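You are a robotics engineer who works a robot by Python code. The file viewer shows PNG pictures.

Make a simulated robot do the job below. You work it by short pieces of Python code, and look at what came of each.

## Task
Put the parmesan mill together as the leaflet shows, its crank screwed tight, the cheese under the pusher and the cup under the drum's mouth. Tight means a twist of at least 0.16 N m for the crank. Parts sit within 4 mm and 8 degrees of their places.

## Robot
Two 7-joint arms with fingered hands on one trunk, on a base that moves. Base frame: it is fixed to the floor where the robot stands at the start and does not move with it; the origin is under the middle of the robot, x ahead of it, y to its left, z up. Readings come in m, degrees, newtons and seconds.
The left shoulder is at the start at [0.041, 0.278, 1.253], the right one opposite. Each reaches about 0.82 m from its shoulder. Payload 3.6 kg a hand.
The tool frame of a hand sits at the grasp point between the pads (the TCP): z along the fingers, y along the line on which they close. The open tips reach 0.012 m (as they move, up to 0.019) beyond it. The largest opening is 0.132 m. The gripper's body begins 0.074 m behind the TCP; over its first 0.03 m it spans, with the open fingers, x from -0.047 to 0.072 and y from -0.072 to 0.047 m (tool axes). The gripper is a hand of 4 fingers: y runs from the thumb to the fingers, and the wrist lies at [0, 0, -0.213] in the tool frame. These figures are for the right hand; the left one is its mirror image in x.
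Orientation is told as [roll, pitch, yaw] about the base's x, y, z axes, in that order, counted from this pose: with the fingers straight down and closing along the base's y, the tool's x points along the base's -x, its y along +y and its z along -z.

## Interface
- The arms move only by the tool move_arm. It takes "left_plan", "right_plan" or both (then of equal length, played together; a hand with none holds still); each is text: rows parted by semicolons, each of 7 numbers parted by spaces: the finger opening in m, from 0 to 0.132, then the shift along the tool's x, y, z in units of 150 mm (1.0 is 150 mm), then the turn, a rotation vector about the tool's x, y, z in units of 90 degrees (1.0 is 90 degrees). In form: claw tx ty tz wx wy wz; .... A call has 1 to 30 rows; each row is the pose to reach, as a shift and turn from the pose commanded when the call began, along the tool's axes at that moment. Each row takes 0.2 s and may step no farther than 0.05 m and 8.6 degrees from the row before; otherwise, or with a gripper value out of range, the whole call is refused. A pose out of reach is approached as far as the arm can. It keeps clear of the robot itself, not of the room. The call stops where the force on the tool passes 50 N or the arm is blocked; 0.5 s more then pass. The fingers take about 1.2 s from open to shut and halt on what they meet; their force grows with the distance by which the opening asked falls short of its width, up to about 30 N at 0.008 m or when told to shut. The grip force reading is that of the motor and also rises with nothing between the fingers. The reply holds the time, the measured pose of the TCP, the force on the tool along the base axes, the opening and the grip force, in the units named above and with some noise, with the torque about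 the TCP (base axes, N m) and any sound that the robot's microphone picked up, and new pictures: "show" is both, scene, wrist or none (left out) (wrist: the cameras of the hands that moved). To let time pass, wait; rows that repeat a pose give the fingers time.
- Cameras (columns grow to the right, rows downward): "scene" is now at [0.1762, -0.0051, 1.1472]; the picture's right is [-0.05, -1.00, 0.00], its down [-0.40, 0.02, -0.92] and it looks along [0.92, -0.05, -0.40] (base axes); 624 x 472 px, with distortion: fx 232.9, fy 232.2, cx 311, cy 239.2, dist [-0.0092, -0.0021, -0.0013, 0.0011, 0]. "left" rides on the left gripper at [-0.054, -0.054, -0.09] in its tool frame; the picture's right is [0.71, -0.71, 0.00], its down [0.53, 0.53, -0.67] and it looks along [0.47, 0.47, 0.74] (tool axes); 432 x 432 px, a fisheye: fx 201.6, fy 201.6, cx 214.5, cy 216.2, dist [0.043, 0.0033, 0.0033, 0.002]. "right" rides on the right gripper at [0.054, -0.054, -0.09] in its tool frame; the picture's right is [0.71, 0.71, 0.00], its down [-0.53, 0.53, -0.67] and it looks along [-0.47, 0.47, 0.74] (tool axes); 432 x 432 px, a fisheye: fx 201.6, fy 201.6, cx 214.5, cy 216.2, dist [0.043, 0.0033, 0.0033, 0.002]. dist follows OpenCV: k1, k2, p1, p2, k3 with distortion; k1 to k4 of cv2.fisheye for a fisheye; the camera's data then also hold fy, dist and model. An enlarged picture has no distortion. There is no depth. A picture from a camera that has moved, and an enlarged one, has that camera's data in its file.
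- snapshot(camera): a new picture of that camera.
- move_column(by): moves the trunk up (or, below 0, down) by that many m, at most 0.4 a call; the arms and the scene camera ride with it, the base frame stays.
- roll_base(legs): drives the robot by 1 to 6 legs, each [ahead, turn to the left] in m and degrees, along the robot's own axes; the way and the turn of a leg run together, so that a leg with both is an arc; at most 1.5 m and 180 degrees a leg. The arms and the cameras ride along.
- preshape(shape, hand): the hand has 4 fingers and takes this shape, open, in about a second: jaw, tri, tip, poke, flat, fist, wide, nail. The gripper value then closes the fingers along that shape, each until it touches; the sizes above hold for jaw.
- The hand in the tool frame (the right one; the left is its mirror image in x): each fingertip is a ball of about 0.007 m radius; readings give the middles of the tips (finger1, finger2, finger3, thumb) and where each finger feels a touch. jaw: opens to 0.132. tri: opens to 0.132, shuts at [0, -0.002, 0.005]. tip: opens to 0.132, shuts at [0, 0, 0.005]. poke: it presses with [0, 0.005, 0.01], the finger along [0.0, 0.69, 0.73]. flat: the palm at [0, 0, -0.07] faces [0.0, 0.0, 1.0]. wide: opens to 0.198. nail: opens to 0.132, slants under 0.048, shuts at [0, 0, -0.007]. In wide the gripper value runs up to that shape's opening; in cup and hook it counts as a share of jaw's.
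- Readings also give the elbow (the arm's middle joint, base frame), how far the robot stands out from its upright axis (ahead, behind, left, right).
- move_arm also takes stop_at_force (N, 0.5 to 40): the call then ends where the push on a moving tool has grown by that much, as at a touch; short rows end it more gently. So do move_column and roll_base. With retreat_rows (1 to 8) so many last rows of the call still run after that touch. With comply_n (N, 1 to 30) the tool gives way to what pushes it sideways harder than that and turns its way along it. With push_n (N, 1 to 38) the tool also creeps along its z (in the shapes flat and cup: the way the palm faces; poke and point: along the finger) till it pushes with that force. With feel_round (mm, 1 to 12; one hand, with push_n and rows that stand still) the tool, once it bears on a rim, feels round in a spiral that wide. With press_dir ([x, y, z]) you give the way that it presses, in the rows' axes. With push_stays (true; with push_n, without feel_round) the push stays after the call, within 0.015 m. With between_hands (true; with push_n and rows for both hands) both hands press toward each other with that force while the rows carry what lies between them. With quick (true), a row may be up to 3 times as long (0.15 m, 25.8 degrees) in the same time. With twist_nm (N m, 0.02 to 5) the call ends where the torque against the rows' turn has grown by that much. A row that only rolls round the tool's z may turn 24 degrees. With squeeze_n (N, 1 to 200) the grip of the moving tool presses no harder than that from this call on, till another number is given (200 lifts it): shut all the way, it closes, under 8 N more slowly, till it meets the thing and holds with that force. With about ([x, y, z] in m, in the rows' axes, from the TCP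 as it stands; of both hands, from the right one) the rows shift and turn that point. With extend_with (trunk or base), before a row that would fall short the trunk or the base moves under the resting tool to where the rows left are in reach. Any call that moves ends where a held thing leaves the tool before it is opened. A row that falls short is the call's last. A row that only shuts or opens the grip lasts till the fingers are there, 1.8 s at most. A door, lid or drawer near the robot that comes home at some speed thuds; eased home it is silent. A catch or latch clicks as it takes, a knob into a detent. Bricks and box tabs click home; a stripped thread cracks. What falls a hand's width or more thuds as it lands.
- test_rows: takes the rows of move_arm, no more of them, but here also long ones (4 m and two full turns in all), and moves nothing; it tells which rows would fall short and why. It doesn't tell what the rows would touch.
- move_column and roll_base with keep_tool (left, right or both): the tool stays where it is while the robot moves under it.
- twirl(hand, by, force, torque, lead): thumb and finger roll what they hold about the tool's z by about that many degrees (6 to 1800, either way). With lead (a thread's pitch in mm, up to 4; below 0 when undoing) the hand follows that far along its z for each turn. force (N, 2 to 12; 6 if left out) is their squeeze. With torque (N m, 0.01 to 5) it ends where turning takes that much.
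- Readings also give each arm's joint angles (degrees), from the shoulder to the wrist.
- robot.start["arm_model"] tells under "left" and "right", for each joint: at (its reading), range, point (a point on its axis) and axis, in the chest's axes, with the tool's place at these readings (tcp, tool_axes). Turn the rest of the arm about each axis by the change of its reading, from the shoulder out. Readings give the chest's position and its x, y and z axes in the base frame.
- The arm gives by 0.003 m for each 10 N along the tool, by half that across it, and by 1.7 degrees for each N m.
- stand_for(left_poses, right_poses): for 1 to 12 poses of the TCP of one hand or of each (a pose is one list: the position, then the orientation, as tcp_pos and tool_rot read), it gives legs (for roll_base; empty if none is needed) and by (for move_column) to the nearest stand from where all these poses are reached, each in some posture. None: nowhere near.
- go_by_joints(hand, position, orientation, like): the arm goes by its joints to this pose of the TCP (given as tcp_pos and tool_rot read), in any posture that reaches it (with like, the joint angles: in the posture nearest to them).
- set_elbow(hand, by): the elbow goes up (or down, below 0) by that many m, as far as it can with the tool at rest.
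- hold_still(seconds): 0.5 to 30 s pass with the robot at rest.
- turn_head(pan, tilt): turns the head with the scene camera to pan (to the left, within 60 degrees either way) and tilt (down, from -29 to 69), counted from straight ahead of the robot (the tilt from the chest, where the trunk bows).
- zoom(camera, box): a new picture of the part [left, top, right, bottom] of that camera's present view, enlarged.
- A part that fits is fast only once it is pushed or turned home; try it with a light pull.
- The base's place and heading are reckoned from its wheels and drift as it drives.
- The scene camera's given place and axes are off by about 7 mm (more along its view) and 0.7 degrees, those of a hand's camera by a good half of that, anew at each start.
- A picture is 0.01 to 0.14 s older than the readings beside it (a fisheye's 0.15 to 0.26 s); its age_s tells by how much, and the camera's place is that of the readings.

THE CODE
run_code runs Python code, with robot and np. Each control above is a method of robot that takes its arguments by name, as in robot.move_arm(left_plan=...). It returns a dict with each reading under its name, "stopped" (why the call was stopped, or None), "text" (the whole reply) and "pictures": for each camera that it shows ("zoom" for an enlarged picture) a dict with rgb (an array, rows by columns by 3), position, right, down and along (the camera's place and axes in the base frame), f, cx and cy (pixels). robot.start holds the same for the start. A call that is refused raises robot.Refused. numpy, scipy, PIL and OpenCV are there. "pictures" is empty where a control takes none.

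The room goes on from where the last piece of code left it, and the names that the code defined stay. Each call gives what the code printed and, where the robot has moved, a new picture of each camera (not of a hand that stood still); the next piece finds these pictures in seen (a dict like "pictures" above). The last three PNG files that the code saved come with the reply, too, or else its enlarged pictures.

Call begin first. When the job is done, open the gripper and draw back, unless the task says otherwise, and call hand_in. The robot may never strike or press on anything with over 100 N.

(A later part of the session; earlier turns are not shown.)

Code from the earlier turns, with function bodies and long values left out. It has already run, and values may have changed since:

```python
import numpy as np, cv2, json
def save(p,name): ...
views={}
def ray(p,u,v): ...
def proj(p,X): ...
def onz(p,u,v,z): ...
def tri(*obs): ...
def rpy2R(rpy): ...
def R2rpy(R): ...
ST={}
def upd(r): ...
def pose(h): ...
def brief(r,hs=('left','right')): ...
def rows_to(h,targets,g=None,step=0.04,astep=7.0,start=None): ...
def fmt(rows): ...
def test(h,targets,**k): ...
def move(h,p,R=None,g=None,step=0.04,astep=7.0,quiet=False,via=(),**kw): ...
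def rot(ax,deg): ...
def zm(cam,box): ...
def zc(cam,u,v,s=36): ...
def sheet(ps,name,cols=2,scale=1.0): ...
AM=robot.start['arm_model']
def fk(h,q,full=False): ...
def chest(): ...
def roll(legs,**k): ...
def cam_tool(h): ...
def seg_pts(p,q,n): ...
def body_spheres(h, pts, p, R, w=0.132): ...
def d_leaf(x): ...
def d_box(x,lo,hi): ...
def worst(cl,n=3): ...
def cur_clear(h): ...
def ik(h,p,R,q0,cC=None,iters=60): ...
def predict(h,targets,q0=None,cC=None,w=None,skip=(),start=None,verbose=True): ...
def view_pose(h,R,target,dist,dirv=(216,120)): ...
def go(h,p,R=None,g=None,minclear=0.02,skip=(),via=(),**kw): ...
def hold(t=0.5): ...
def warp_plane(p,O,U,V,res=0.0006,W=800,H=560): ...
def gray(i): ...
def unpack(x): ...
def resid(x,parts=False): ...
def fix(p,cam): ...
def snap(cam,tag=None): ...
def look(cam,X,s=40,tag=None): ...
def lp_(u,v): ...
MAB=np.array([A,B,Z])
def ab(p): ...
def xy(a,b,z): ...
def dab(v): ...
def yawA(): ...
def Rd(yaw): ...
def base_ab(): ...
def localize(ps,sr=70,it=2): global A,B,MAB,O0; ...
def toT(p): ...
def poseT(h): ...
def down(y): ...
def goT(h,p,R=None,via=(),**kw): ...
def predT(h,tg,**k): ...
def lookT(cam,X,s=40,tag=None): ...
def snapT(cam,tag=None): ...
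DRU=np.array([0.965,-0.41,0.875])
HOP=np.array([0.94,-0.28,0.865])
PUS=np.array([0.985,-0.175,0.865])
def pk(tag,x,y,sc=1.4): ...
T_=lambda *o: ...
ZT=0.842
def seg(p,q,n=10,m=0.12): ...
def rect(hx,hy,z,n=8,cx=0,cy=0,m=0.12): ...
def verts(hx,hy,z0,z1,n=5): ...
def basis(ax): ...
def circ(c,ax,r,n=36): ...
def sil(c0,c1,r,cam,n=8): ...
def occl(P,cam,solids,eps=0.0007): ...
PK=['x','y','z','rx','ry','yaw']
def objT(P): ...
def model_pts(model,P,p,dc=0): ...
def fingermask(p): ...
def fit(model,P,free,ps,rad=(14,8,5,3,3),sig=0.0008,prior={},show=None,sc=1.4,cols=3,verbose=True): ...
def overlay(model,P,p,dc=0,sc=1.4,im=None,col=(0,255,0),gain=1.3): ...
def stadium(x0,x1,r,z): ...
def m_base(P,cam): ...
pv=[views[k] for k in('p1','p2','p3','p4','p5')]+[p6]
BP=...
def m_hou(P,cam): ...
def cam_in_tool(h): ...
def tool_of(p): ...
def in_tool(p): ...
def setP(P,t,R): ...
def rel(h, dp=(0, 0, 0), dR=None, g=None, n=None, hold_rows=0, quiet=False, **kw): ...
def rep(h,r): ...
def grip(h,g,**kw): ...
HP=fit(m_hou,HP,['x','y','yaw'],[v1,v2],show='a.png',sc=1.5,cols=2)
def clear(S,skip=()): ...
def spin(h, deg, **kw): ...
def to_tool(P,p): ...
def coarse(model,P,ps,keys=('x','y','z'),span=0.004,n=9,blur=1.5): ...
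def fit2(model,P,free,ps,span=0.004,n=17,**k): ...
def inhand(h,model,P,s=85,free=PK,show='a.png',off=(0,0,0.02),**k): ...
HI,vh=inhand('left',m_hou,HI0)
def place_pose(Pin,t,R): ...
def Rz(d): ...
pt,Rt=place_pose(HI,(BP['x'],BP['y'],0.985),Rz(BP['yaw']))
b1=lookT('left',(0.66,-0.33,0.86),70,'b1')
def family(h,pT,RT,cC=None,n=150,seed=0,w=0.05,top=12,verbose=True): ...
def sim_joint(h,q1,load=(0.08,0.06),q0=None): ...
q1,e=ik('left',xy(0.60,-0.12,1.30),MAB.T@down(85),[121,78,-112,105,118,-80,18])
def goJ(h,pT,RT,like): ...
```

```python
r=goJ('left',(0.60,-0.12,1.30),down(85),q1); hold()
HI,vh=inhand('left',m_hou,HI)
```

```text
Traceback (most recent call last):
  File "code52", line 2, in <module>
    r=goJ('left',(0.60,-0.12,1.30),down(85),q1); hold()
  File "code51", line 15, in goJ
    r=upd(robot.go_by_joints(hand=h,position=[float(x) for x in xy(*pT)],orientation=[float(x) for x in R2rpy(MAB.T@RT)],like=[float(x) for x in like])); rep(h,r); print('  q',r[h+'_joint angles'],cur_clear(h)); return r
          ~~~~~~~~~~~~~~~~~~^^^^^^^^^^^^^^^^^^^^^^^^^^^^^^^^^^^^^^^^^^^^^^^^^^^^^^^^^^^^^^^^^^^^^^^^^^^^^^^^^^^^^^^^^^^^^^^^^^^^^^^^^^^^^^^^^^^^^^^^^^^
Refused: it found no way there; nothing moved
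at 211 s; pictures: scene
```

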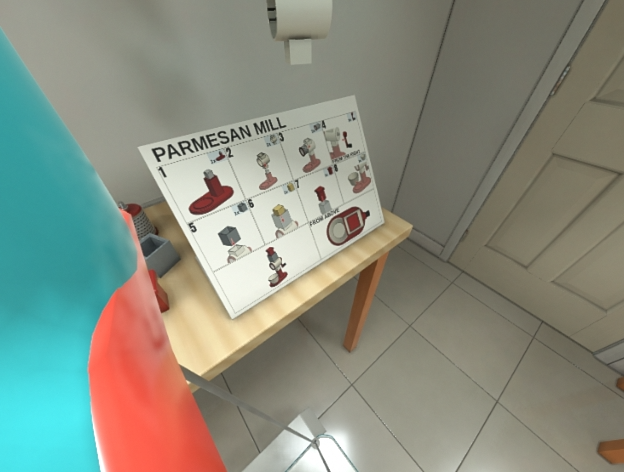

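```python
def fkT(h,q):
    c,C=chest(); p,R=fk(h,q); return ab(c+C@p),MAB@C@R
q0=np.array(ST['left_joint angles']); qm=q0+(q1-q0)*0.62; pm,Rm=fkT('left',qm); print(qm,pm)
r=goJ('left',pm,Rm,qm)
sim_joint('left',q1)
```

```text
[ 127.6089   80.1097 -126.2286  100.0143   52.9606  -22.4774   84.3238] [ 0.3945 -0.1373  1.43  ]
Traceback (most recent call last):
  File "code53", line 5, in <module>
    r=goJ('left',pm,Rm,qm)
  File "code51", line 15, in goJ
    r=upd(robot.go_by_joints(hand=h,position=[float(x) for x in xy(*pT)],orientation=[float(x) for x in R2rpy(MAB.T@RT)],like=[float(x) for x in like])); rep(h,r); print('  q',r[h+'_joint angles'],cur_clear(h)); return r
          ~~~~~~~~~~~~~~~~~~^^^^^^^^^^^^^^^^^^^^^^^^^^^^^^^^^^^^^^^^^^^^^^^^^^^^^^^^^^^^^^^^^^^^^^^^^^^^^^^^^^^^^^^^^^^^^^^^^^^^^^^^^^^^^^^^^^^^^^^^^^^
Refused: it found no way there; nothing moved
at 211 s; pictures: scene
```

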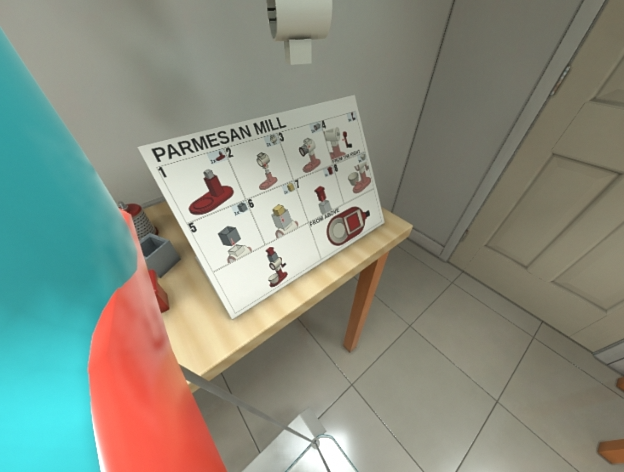

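```python
spin('left',45,per=12)
goT('left',(0.60,-0.15,1.30),down(20),step=0.03)
q0=np.array(ST['left_joint angles'])
q1,e=ik('left',xy(0.60,-0.15,1.30),MAB.T@down(60),[q0[0],q0[1],q0[2],q0[3],q0[4]+180,-q0[5],0]); print(q1,e)
sim_joint('left',q1)
for t in (0.62,0.45,0.3):
    qm=q0+(q1-q0)*t; pm,Rm=fkT('left',qm); print(t,qm,pm)
    try:
        r=goJ('left',pm,Rm,qm); break
    except robot.Refused as e: print(e)
```

```text
left at [ 0.5971 -0.2211  1.2826] rpy [ 0.  -0.5 25. ] F [-0.4  0.6 -0.4] T [ 0.    0.01 -0.01] w 0.0485 gf 25.3  {'left_touch': [[-0.0249, 0.0002, 0.0041], [0.0004, 0.025, 0.003], [0.024, -0.0001, 0.0042], [0.0001, -0.0251, 0.0033]]}
  q [124.7, 86.2, -126.3, 94.7, -62.0, 80.1, 132.7]
left at [ 0.6004 -0.1486  1.3   ] err 0.0015 rot err 0.3 F [0.2, 0.0, -1.4] w 0.0483 q [ 127.   82. -122.  102.  -60.   80.  139.] [(0.186, 'leaf', 'finger'), (0.2, 'wall', 'elbow')]  {'left_touch': [[-0.0251, -0.0003, 0.004], [-0.0001, 0.0251, 0.0029], [0.0256, -0.0003, 0.0044], [0.0005, -0.0245, 0.0033]]}
[ 126.7906   81.8626 -122.3031  101.6531  119.5647  -79.5916   -0.7008] 3.1478070078742315e-05
[[0.6, -0.15, 1.3], [0.58, -0.07, 1.32], [0.55, -0.01, 1.36], [0.5, 0.01, 1.42], [0.46, -0.0, 1.46], [0.42, -0.05, 1.48], [0.4, -0.1, 1.46], [0.41, -0.15, 1.42], [0.45, -0.17, 1.36], [0.52, -0.17, 1.32], [0.6, -0.15, 1.3]] [(0.069, 'leaf', 'load'), (0.2, 'wall', 'elbow'), (0.23, 'gus', 'load')]
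0.62 [ 126.9841   81.9528 -122.302   101.8609   51.1401  -18.9848   52.5375] [ 0.4006 -0.1103  1.4526]
it found no way there; nothing moved
0.45 [ 127.0708   81.9932 -122.3014  101.9539   20.5291    8.1288   76.3546] [ 0.4362 -0.0215  1.4718]
left at [ 0.437  -0.0209  1.4716] rpy [77.8 20.6 48. ] F [ 0.7  0.1 -1.2] T [-0.07 -0.05 -0.02] w 0.0482 gf 24.6  {'left_touch': [[-0.0253, 0.0003, 0.0047], [-0.001, 0.0246, 0.0037], [0.0245, -0.0002, 0.0039], [0.0, -0.025, 0.0042]]}
  q [126.3, 82.4, -121.0, 102.3, 16.4, 7.6, 80.3] [(0.198, 'wall', 'elbow'), (0.283, 'leaf', 'shoulder'), (0.362, 'box', 'shoulder')]
at 217 s; pictures: scene, left
```

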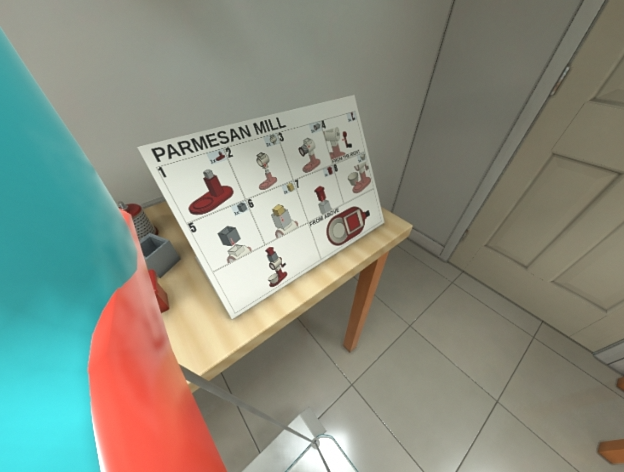

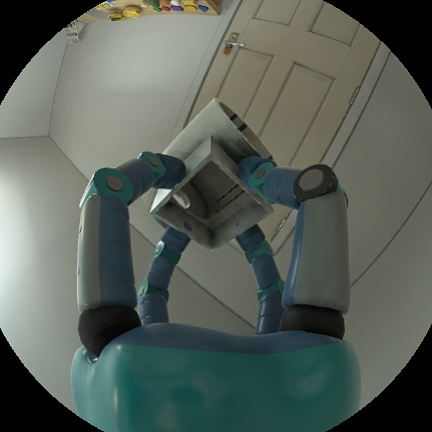

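```python
for t in (1.0,0.8,0.65,0.55):
    qm=q0+(q1-q0)*t; pm,Rm=fkT('left',qm); print(t,qm,pm)
    try:
        r=goJ('left',pm,Rm,qm); break
    except robot.Refused as e: print(e)
```

```text
1.0 [ 126.7906   81.8626 -122.3031  101.6531  119.5647  -79.5916   -0.7008] [ 0.599  -0.1503  1.3002]
it found no way there; nothing moved
0.8 [ 126.8924   81.9101 -122.3025  101.7624   83.5518  -47.6933   27.3193] [ 0.4511 -0.1727  1.3624]
it found no way there; nothing moved
0.65 [ 126.9689   81.9457 -122.302   101.8445   56.5421  -23.7695   48.3345] [ 0.4013 -0.1256  1.4406]
left at [ 0.4024 -0.1252  1.4404] rpy [68.6 19.3 75.6] F [ 0.1 -0.  -1. ] T [-0.03 -0.03  0.  ] w 0.0482 gf 25.3  {'left_touch': [[-0.0269, 0.0012, 0.0041], [0.0, 0.0255, 0.003], [0.0244, 0.0005, 0.004], [0.0001, -0.0249, 0.0048]]}
  q [124.5, 82.8, -118.4, 101.9, 58.2, -25.3, 45.5] [(0.195, 'wall', 'elbow'), (0.281, 'leaf', 'shoulder'), (0.359, 'box', 'shoulder')]
at 219 s; pictures: scene, left
```

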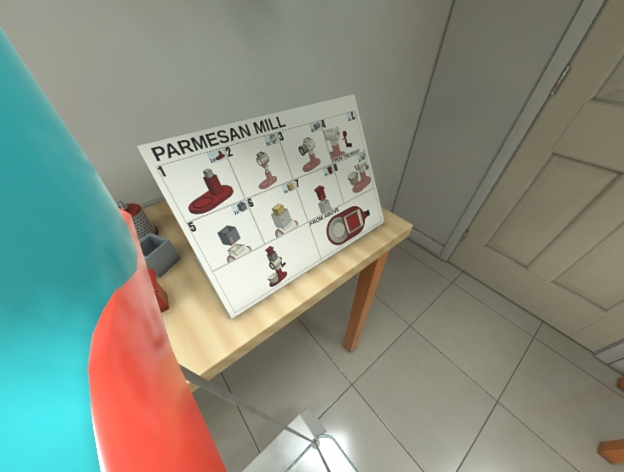

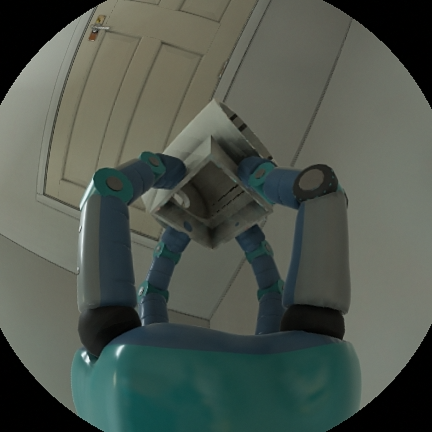

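```python
qa=np.array(ST['left_joint angles']); wp=[fkT('left',qa+(q1-qa)*t) for t in (0.25,0.5,0.75)]
goT('left',(0.60,-0.15,1.30),down(60),via=wp,astep=6)
goT('left',(0.595,-0.34,1.22),down(89.6),via=[((0.60,-0.32,1.28),down(80))],step=0.03); hold()
print(ab(ST['left_elbow']))
HI,vh=inhand('left',m_hou,HI)
```

```text
left at [ 0.5981 -0.1497  1.2993] err 0.0021 rot err 0.2 F [-0.1, -0.7, -0.9] w 0.0482 q [ 126.   82. -120.  102.  119.  -80.   -0.] [(0.184, 'leaf', 'finger'), (0.197, 'wall', 'elbow')]  {'left_touch': [[-0.0245, 0.0002, 0.0033], [0.0003, 0.0248, 0.0027], [0.0244, -0.0002, 0.0037], [-0.0008, -0.0252, 0.0044]]}
left at [ 0.5968 -0.3405  1.2204] err 0.0019 rot err 0.5 F [0.6, 0.1, -1.2] w 0.0481 q [ 107.   90. -121.   80.  115.  -76.   -2.] [(0.137, 'leaf', 'finger'), (0.143, 'wall', 'wrist')]  {'left_touch': [[-0.0253, 0.0006, 0.004], [-0.0001, 0.0245, 0.0023], [0.0251, 0.0002, 0.0034], [0.0, -0.0249, 0.0037]]}
[ 0.8778 -0.305   1.4925]
x=-0.0001(0.0003) y=0.0016(0.0002) z=0.1111(0.0002) rx=179.99(0.19) ry=-0.76(0.11) yaw=-90.03(0.14)
 n [120] view shifts mm [[-0.0, -0.0, -0.0]]
at 225 s; pictures: scene, left, a.png
```

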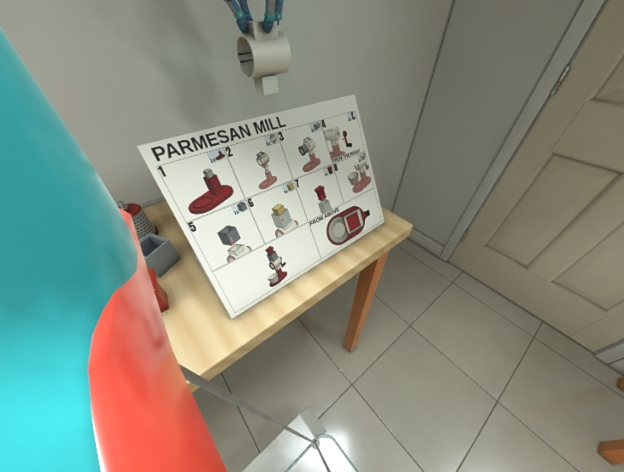

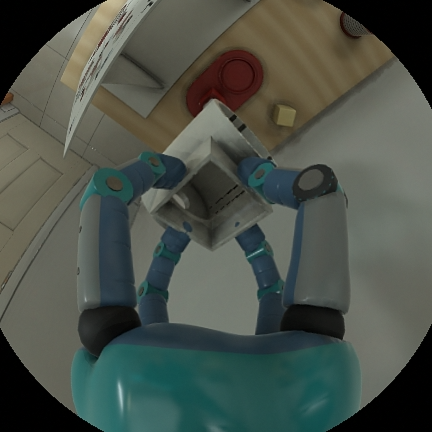

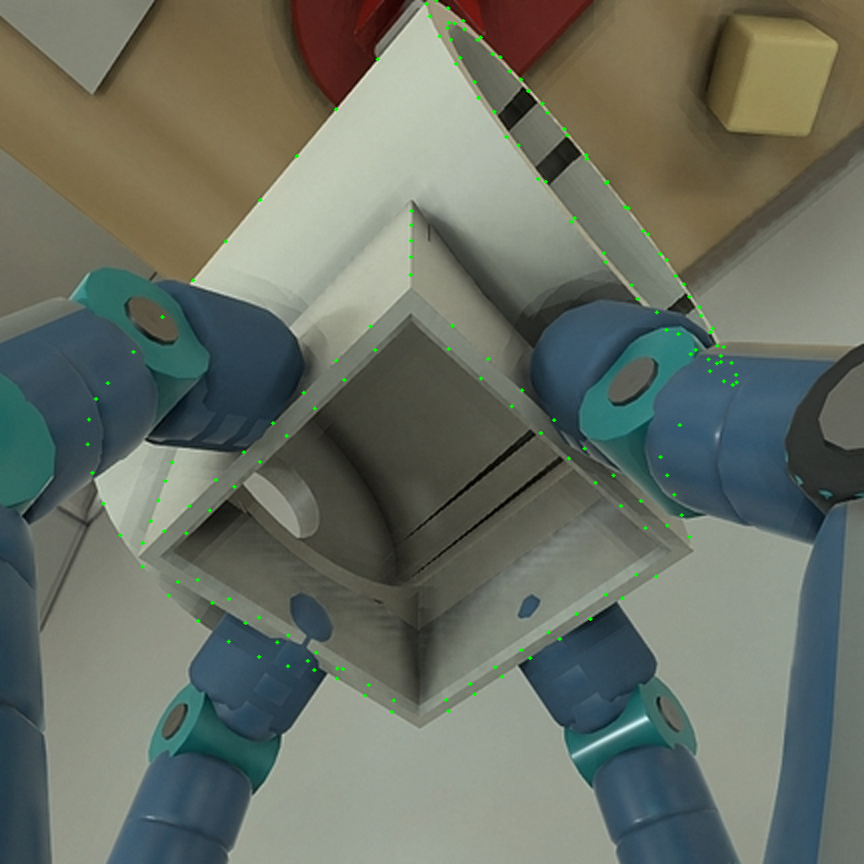

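```python
def from_tool(P,p):
    t,R=tool_of(p); to,Ro=objT(P); return setP(P,t+R@to,R@Ro)
Pw=from_tool(HI,vh); sv=lookT('scene',objT(Pw)[0]+[0,0,0.05],40); print({k:round(Pw[k],4) for k in PK})
Ps=fit2(m_hou,Pw,PK,[sv],sig=1e-5,n=9)
Pj=fit(m_hou,Pw,PK,[vh,sv],sig=0.001,rad=(8,6,4,3,2,2),show='a.png',cols=2)
HI=to_tool(Pj,vh); print({k:round(HI[k],4) for k in PK})
pt,Rt=place_pose(HI,(BP['x'],BP['y'],0.967),Rz(BP['yaw'])); print(pt,R2rpy(Rt))
goT('left',pt,Rt,step=0.02); hold()
print(ab(ST['left_elbow']))
b2=lookT('left',(0.64,-0.335,0.86),62,'b2')
```

```text
{'x': 0.5937, 'y': -0.3378, 'z': 1.1083, 'rx': 0.0795, 'ry': 1.0592, 'yaw': -0.244}
x=0.5964(0.0004) y=-0.3372(0.0007) z=1.1081(0.0001) rx=0.04(0.35) ry=0.82(0.13) yaw=-0.31(0.15)
 n [126] view shifts mm [[0.0, 0.0, 0.0]]
x=0.5950(0.0007) y=-0.3378(0.0008) z=1.1082(0.0007) rx=0.04(0.17) ry=0.89(0.08) yaw=-0.27(0.10)
 n [122, 126] view shifts mm [[1.1, 0.1, -0.1], [-1.1, -0.1, 0.1]]
{'x': -0.0002, 'y': 0.0002, 'z': 0.1112, 'rx': 179.9514, 'ry': -0.5878, 'yaw': -90.0043}
[ 0.5933 -0.338   1.0782] [-0.5878 -0.0487 89.5744]
left at [ 0.5921 -0.3374  1.0793] err 0.0018 rot err 0.2 F [-0.8, -0.1, -0.6] w 0.0481 q [  89.   82. -122.   77.  118.  -57.   -3.] [(0.074, 'leaf', 'knuckle'), (0.144, 'wall', 'fore')]  {'left_touch': [[-0.0257, 0.0006, 0.0046], [-0.0002, 0.0252, 0.0036], [0.0245, 0.0, 0.0046], [0.0003, -0.0249, 0.0037]]}
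[ 0.835  -0.3011  1.4451]
at 228 s; pictures: scene, left, a.png
```

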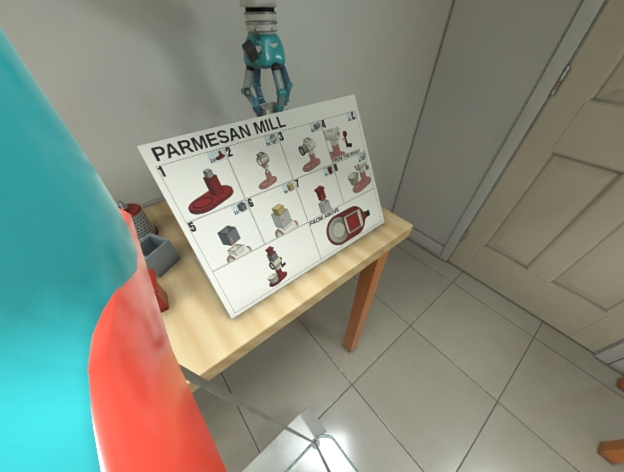

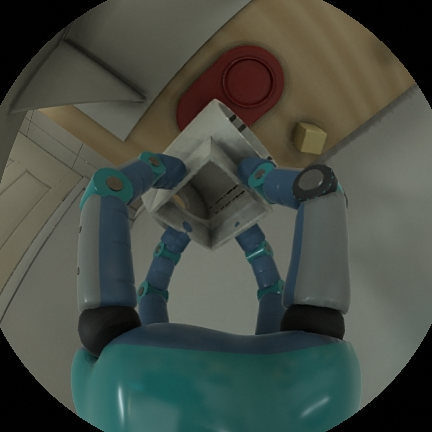

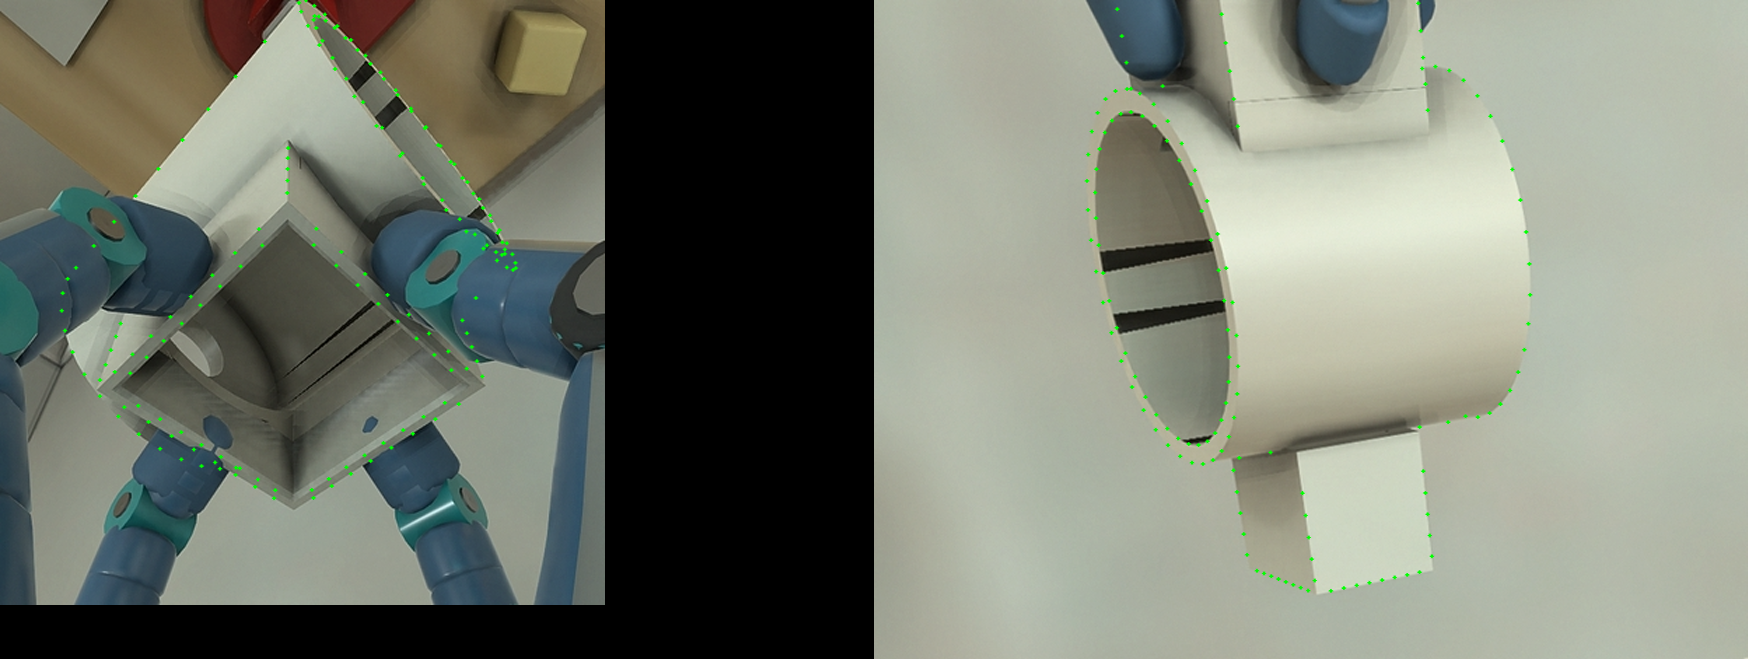

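```python
def m_base2(P,cam):
    E,S=m_base(P,cam); return E[-6:]+E[4:8],S
BP2=fit(m_base,dict(BP,x1=0.069),['x','y','yaw','xr','hr','rr','ri','x0','x1','rb','hb'],pv+[b1,b2],rad=(6,5,4,3,2,2),sig=0.0015,show='b.png',cols=4,sc=1.1)
HI,vh=inhand('left',m_hou,HI,free=['x','y','z'],show=None)
Bv=fit(m_base2,BP2,['x','y','yaw'],[b2],rad=(6,5,4,3,2,2),sig=1e-5,show='a.png',sc=2,cols=1)
Pw=from_tool(HI,b2); print({k:round(Pw[k],4) for k in PK})
```

```text
x=0.5940(0.0005) y=-0.3381(0.0005) yaw=-0.42(0.05) xr=0.0717(0.0001) hr=0.0171(0.0002) rr=0.0368(0.0001) ri=0.0347(0.0001) x0=-0.0049(0.0001) x1=0.0716(0.0002) rb=0.0538(0.0001) hb=0.0102(0.0003)
 n [239, 163, 134, 166, 146, 231, 188, 137] view shifts mm [[-0.5, -1.6, 0.1], [-0.4, 0.3, 0.2], [-0.6, 0.1, 0.0], [-0.0, -0.5, -0.4], [0.3, -0.2, 0.5], [-0.8, -0.1, -0.6], [1.7, 0.6, 0.2], [0.3, 1.4, -0.2]]
x=-0.0000(0.0001) y=0.0014(0.0001) z=0.1112(0.0002)
 n [124] view shifts mm [[-0.0, 0.0, 0.0]]
x=0.5937(0.0001) y=-0.3395(0.0003) yaw=-0.43(0.24)
 n [128] view shifts mm [[0.0, 0.0, -0.0]]
{'x': 0.5926, 'y': -0.3379, 'z': 0.9695, 'rx': 0.0909, 'ry': -0.1027, 'yaw': -0.2439}
at 228 s; pictures: b.png, a.png
```

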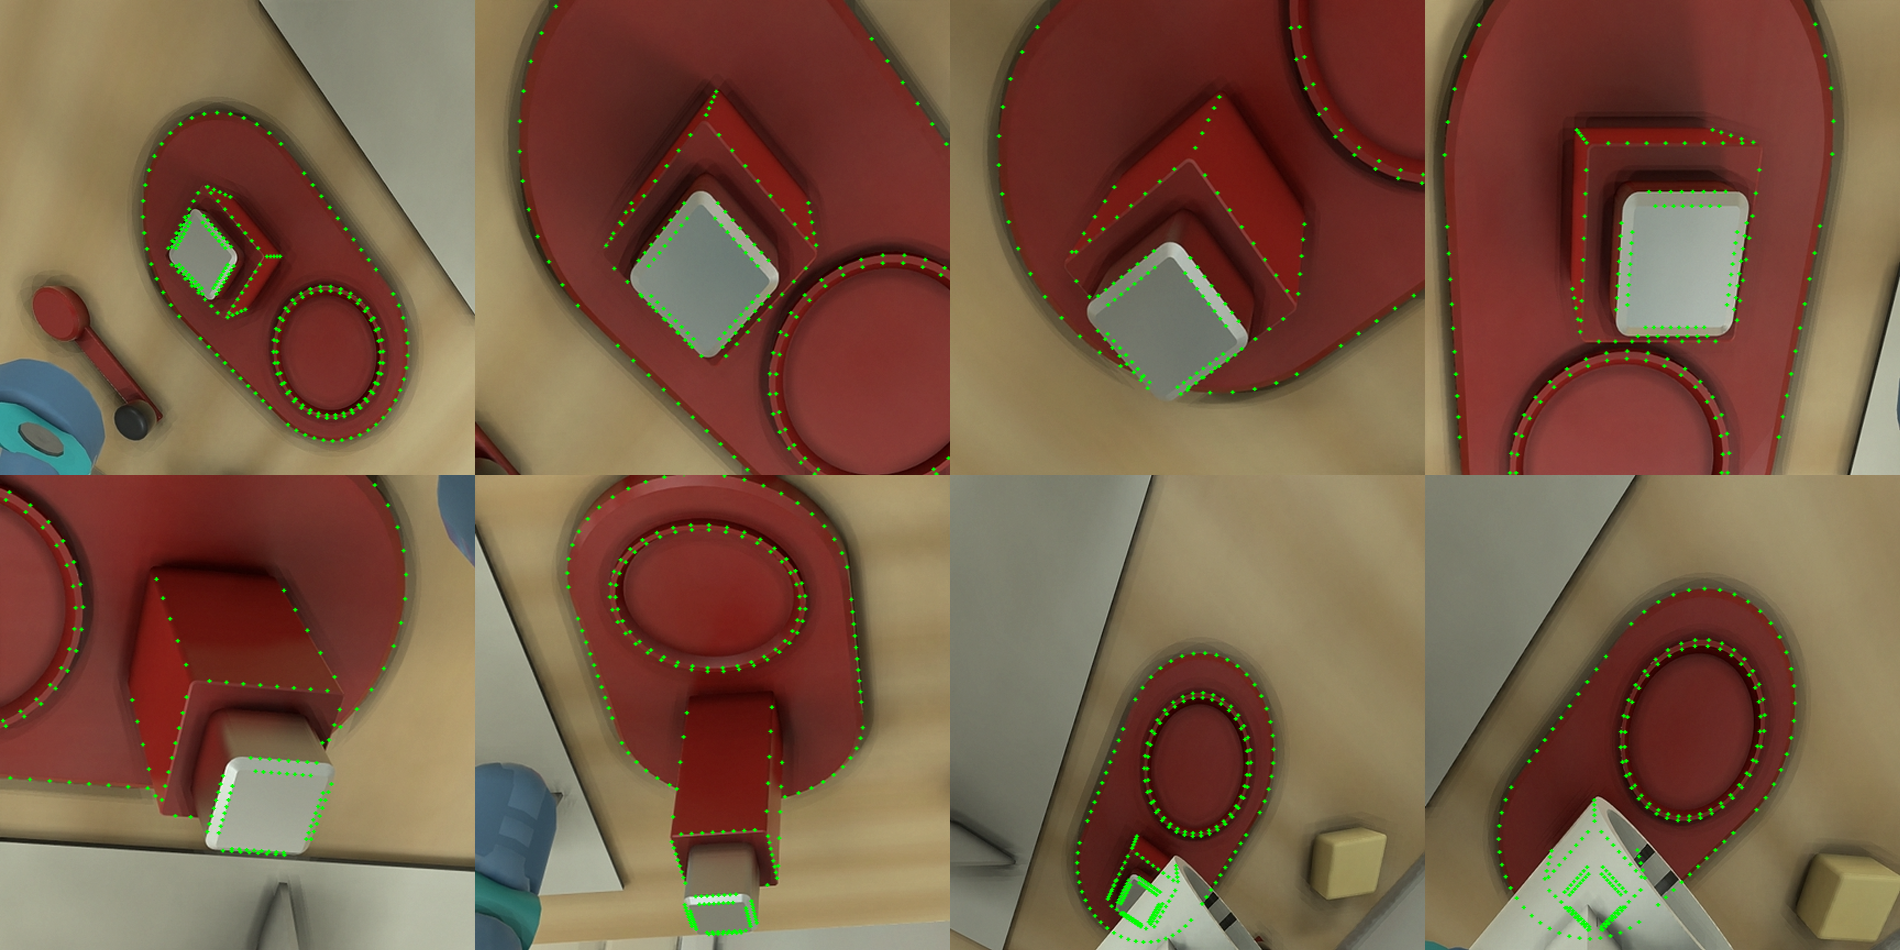

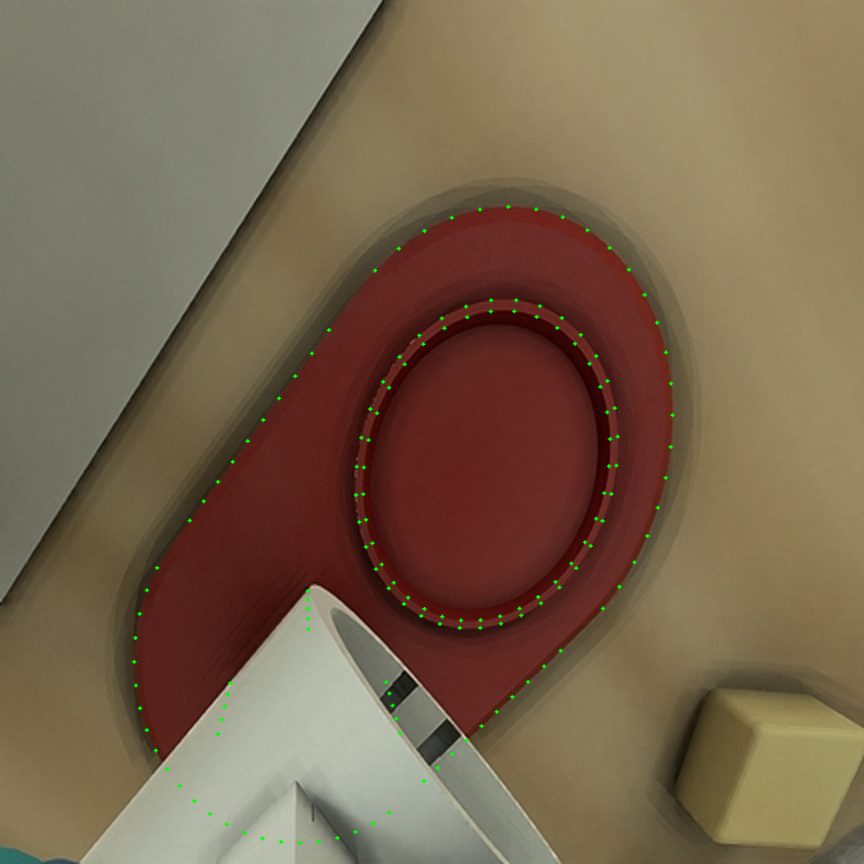

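```python
BP=BP2
z0=poseT('left')[0][2]
r=rel('left',(0.0011,-0.0016,-0.014),n=3)
r=rel('left',(0,0,-0.034),n=17,stop_at_force=5)
print('foot z',0.9695+poseT('left')[0][2]-z0)
```

```text
left at [ 0.5936 -0.3388  1.0642] rpy [-0.6 -0.1 89.7] F [-0.1  0.2 -1.9] T [ 0.01  0.02 -0.01] w 0.0481 gf 25.6  {'left_touch': [[-0.0257, -0.0009, 0.0042], [0.0009, 0.0255, 0.0027], [0.0251, 0.0, 0.0044], [-0.0001, -0.0253, 0.0043]]}
left at [ 0.5931 -0.3395  1.0368] rpy [-0.6 -0.1 89.7] F [-1.2  0.6  1.3] T [ 0.    0.   -0.01] w 0.0481 gf 24.9 stopped in row 17 (left hand): the force on the tool changed by as much as was asked; the commanded pose now lies on the row's line, as far along as the tool got {'left_touch': [[-0.0248, -0.0002, 0.0033], [0.0, 0.0261, 0.0029], [0.0256, 0.0, 0.0038], [0.0, -0.0233, 0.0039]], 'heard': 'snap', 'stopped in row 17 (left hand)': "the force on the tool changed by as much as was asked; the commanded pose now lies on the row's line, as far along as the tool got"}
foot z 0.9267000000000001
at 233 s; pictures: scene, left
```

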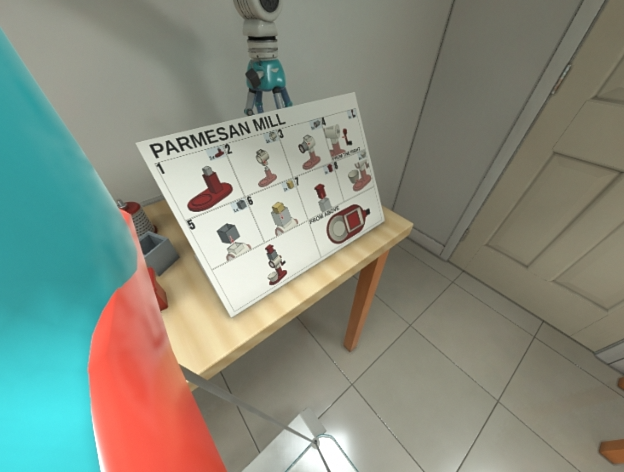

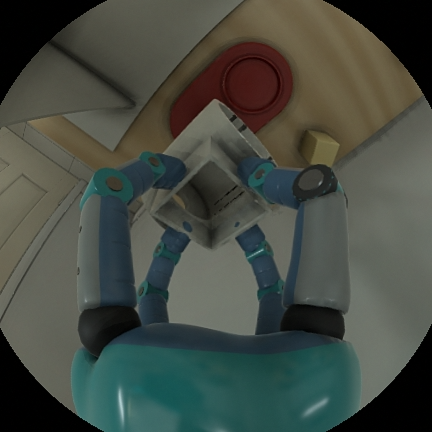

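```python
def short(h,r):
    p,R=poseT(h); F=dab(r.get(h+'_mean force',r[h+'_contact_force']))
    ex={k:v for k,v in r.items() if k not in robot.start and 'allow a turn' not in k and k not in('stops so far',) and 'touch' not in k.split('_')[-1:] and 'mean force' not in k and not k.startswith('stopped in')}
    print(h,p,'rpy',R2rpy(R).round(1),'F',F.round(1),'T',dab(r[h+'_wrist_torque']).round(2),'w',r[h+'_gripper_width'],'gf',r[h+'_gripper_force'],(r['stopped'] or '')[:90],ex or '')
rep=short
r=rel('left',(0,0,-0.005),n=5,stop_at_force=9); short('left',hold())
for i in range(4):
    r=rel('left',(0,0,0.0015),n=1,hold_rows=3)
```

```text
left [ 0.5931 -0.3395  1.0367] rpy [-0.6 -0.1 89.7] F [-1.3  1.3  3.2] T [ 0.01 -0.02 -0.01] w 0.0481 gf 25.1 stopped in row 5 (left hand): the force on the tool changed by as much as was asked; the c 
left [ 0.5931 -0.3394  1.0367] rpy [-0.6 -0.1 89.7] F [-1.2  0.2  3.1] T [-0.01 -0.02 -0.04] w 0.0481 gf 24.9  
left [ 0.5931 -0.3394  1.0368] rpy [-0.7 -0.1 89.7] F [-1.9 -0.3  0.3] T [-0.03 -0.01 -0.01] w 0.0481 gf 24.7  
left [ 0.5931 -0.3395  1.0371] rpy [-0.7 -0.1 89.7] F [-2.2 -0.1 -4.1] T [-0.   -0.03 -0.03] w 0.0481 gf 25.1  
left [ 0.5931 -0.3395  1.0373] rpy [-0.7 -0.1 89.7] F [-1.3  0.9 -7.4] T [-0.01  0.03  0.03] w 0.0478 gf 25.0  
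left [ 0.5953 -0.3393  1.0369] rpy [-0.7 -0.1 89.7] F [ -0.8   1.6 -10.7] T [-0.01  0.   -0.01] w 0.0478 gf 24.9
at 240 s; pictures: scene
```

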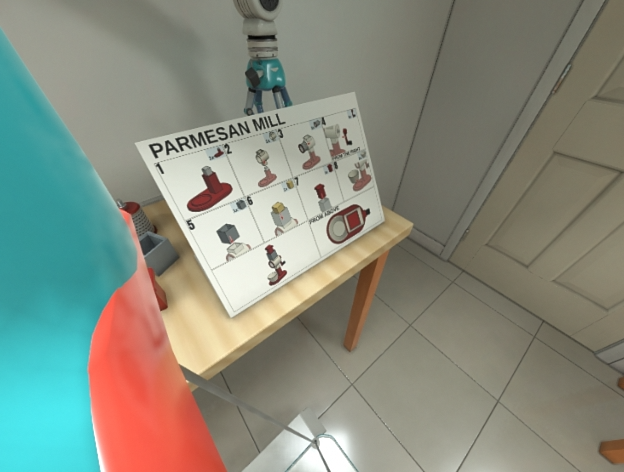

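```python
r=rel('left',(0,0,-0.0042),n=2,hold_rows=2)
grip('left',0.08)
rel('left',(0,0,0.05),n=3); hold()
m1=lookT('left',(0.60,-0.338,0.97),80,'m1')
MH=dict(HP,x=BP['x'],y=BP['y'],z=ZT+BP['hp'],yaw=BP['yaw'],rx=0,ry=0)
Mv=fit2(m_hou,MH,PK,[m1],sig=1e-5,show='a.png',sc=2,cols=1)
Bv=fit(m_base2,BP,['x','y','z','yaw'],[lookT('left',(0.64,-0.335,0.86),62)],rad=(8,5,4,3,2,2),sig=1e-5)
```

```text
left [ 0.5953 -0.3392  1.0365] rpy [-0.6 -0.1 89.7] F [-0.5  1.2 -2.3] T [-0.   -0.02 -0.04] w 0.0478 gf 25.0  
left [ 0.5945 -0.3402  1.0372] rpy [-0.6 -0.1 89.7] F [-0.5  0.4 -0.2] T [-0.02 -0.01  0.02] w 0.0791 gf 0.1  
left [ 0.5948 -0.3401  1.0868] rpy [-0.6 -0.1 89.7] F [-0.2 -0.4 -0.4] T [ 0.02 -0.    0.01] w 0.0793 gf 0.0  
x=0.5932(0.0002) y=-0.3379(0.0004) z=0.9277(0.0003) rx=0.02(0.24) ry=0.01(0.14) yaw=-0.27(0.17)
 n [156] view shifts mm [[0.0, 0.0, 0.0]]
x=0.5929(0.0001) y=-0.3382(0.0003) z=0.8431(0.0006) yaw=-0.34(0.27)
 n [121] view shifts mm [[0.0, -0.0, -0.0]]
at 245 s; pictures: scene, left, a.png
```

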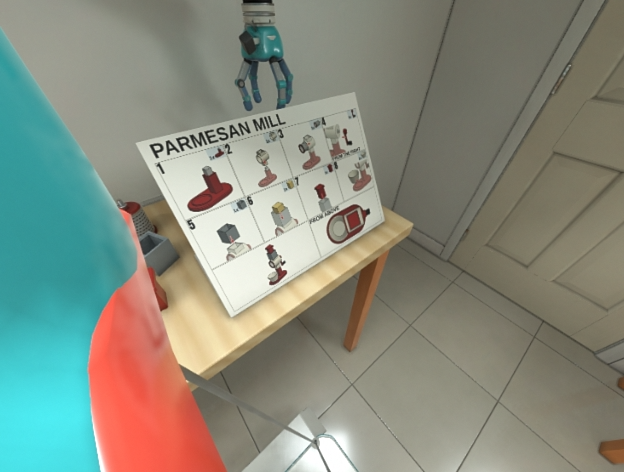

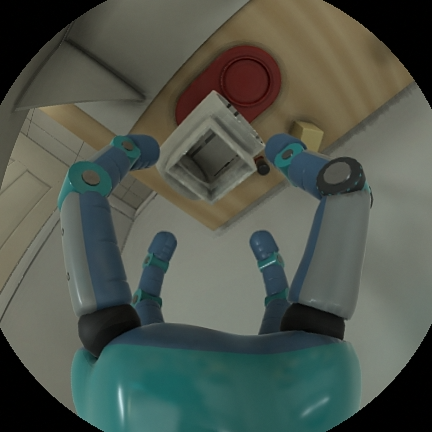

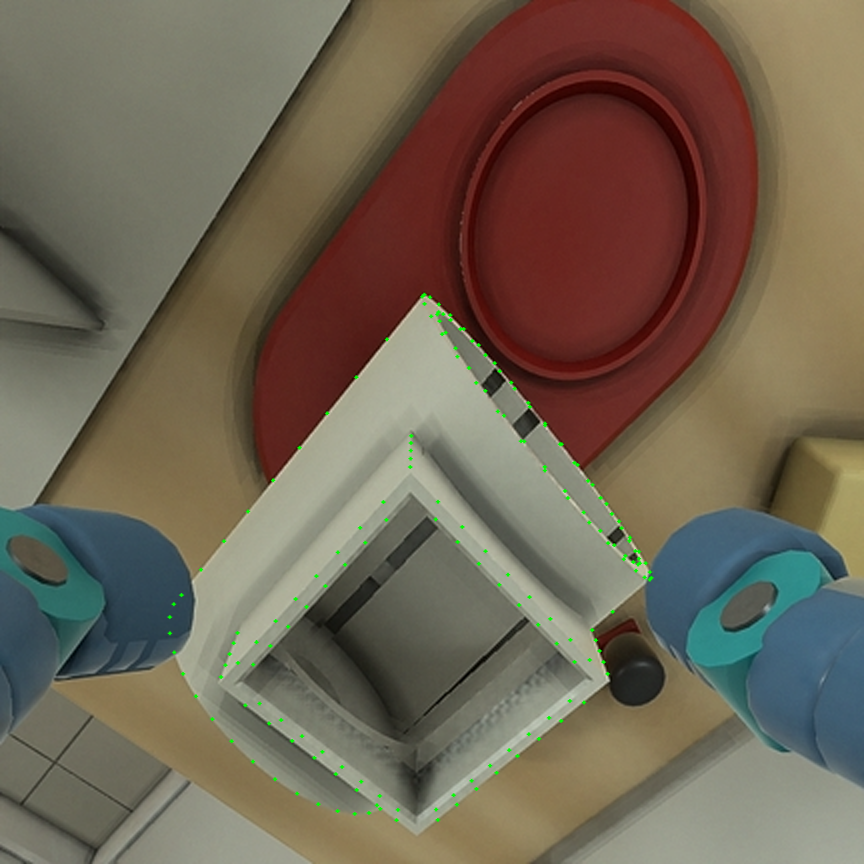

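```python
MH.update(z=0.926)
grip('left',0.12)
goT('left',(0.72,-0.37,1.10),down(150))
goT('left',(0.80,-0.40,1.0),down(220)); hold()
lookT('left',DRU+[0,0,0.015],42,'d2'); lookT('left',HOP,40,'o2')
print(ab(ST['left_elbow']))
sheet([views[k] for k in('d2','o2')],'a.png',2,1.5)
```

```text
left [ 0.5939 -0.339   1.0863] rpy [-0.6 -0.1 89.7] F [ 0.  -0.   0.1] T [0.01 0.   0.02] w 0.1201 gf 0.0  
left at [ 0.7203 -0.3718  1.1003] err 0.0018 rot err 0.1 F [-0.1, -0.7, 1.0] w 0.1202 q [  93.  108. -122.   99.  105.  -59.   58.] [(0.092, 'leaf', 'finger'), (0.099, 'wall', 'finger')]  
left at [ 0.8004 -0.3995  1.0002] err 0.0007 rot err 0.1 F [0.5, 0.7, -0.1] w 0.1202 q [  76.  106. -129.   98.  108.  -37.  120.] [(0.079, 'wall', 'finger'), (0.136, 'leaf', 'wrist')]  
[ 0.9738 -0.3369  1.4413]
at 251 s; pictures: scene, left, a.png
```

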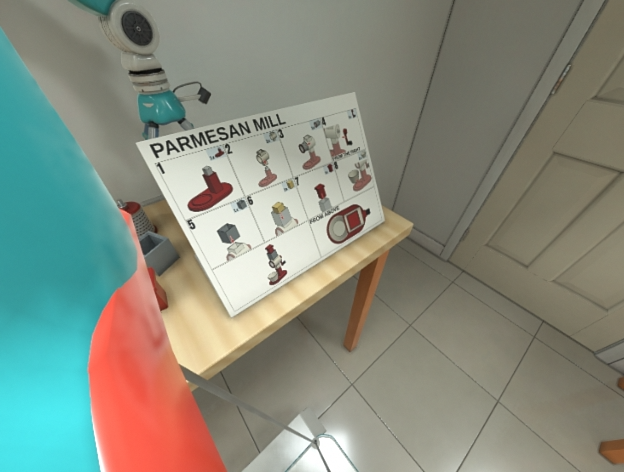

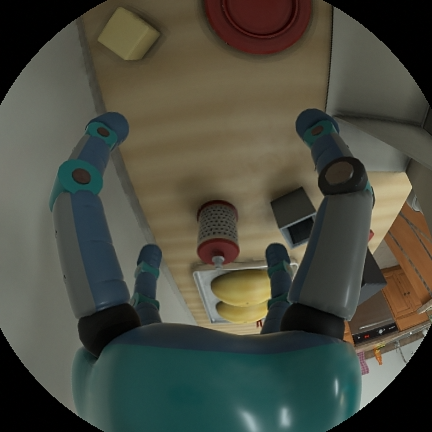

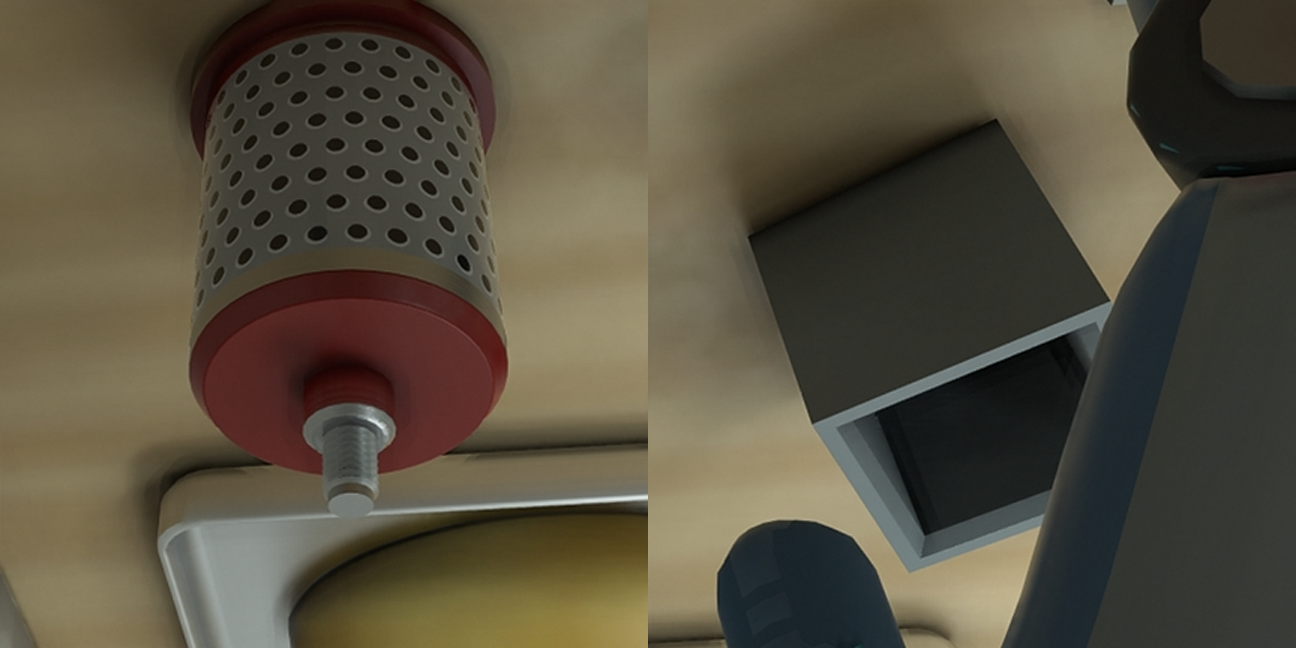

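```python
lookT('left',DRU+[0,0,0.015],52,'d2')
goT('left',(0.90,-0.35,1.04),down(165)); hold()
lookT('left',DRU+[0,0,0.02],55,'d3'); lookT('left',HOP,45,'o3'); lookT('left',PUS,45,'u3')
print(T_(('d1',298,240),('d2',*( (np.array([350,503])+0.5)/1.5*1.4*0+0,)*0,0,0)) if False else '')
tip=onz(*pk('d1',298,240),0.95); print(tip)
def m_drum(P,cam):
    z=(0,0,1); c=lambda h:(0,0,h)
    E=[circ(c(0.0003),z,P['Rf']),circ(c(P['hf']),z,P['Rf']),circ(c(P['h1']),z,P['R']),circ(c(P['h2']),z,P['R2']),circ(c(P['hw']),z,P['Rw'],20),circ(c(P['hs']),z,P['Rs']-0.001,14)]
    E+=sil(c(P['hf']+0.004),c(P['h1']),P['R'],cam,12)+sil(c(P['hw']+0.001),c(P['hs']-0.001),P['Rs'],cam,5)+sil(c(P['h2']),c(P['hw']),P['Rw']-0.0003,cam,4)
    S=[('cyl',c(0),c(P['hf']),P['Rf']),('cyl',c(0),c(P['h1']),P['R']),('cyl',c(0),c(P['h2']),P['R2']),('cyl',c(0),c(P['hw']),P['Rw']),('cyl',c(0),c(P['hs']),P['Rs'])]
    return E,S
DP=dict(x=0.957,y=-0.408,z=ZT,yaw=0,rx=0,ry=0,Rf=0.034,hf=0.005,R=0.030,h1=0.075,R2=0.027,h2=0.08,Rw=0.008,hw=0.09,Rs=0.0045,hs=0.105)
dv=[views[k] for k in('d1','d2','d3')]
sheet([overlay(m_drum,DP,p) for p in dv]+[cv2.resize(np.asarray(views[k]['rgb']),None,fx=1.4,fy=1.4) for k in('o3','u3')],'a.png',3)
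```

```text
left at [ 0.8989 -0.3501  1.0397] err 0.0011 rot err 0.3 F [-0.9, 0.0, -0.8] w 0.1202 q [  68.  128. -122.  121.   90.  -39.   73.] [(0.049, 'leaf', 'cam'), (0.114, 'wall', 'finger')]  

[ 0.949  -0.4073  0.95  ]
at 254 s; pictures: scene, left, a.png
```

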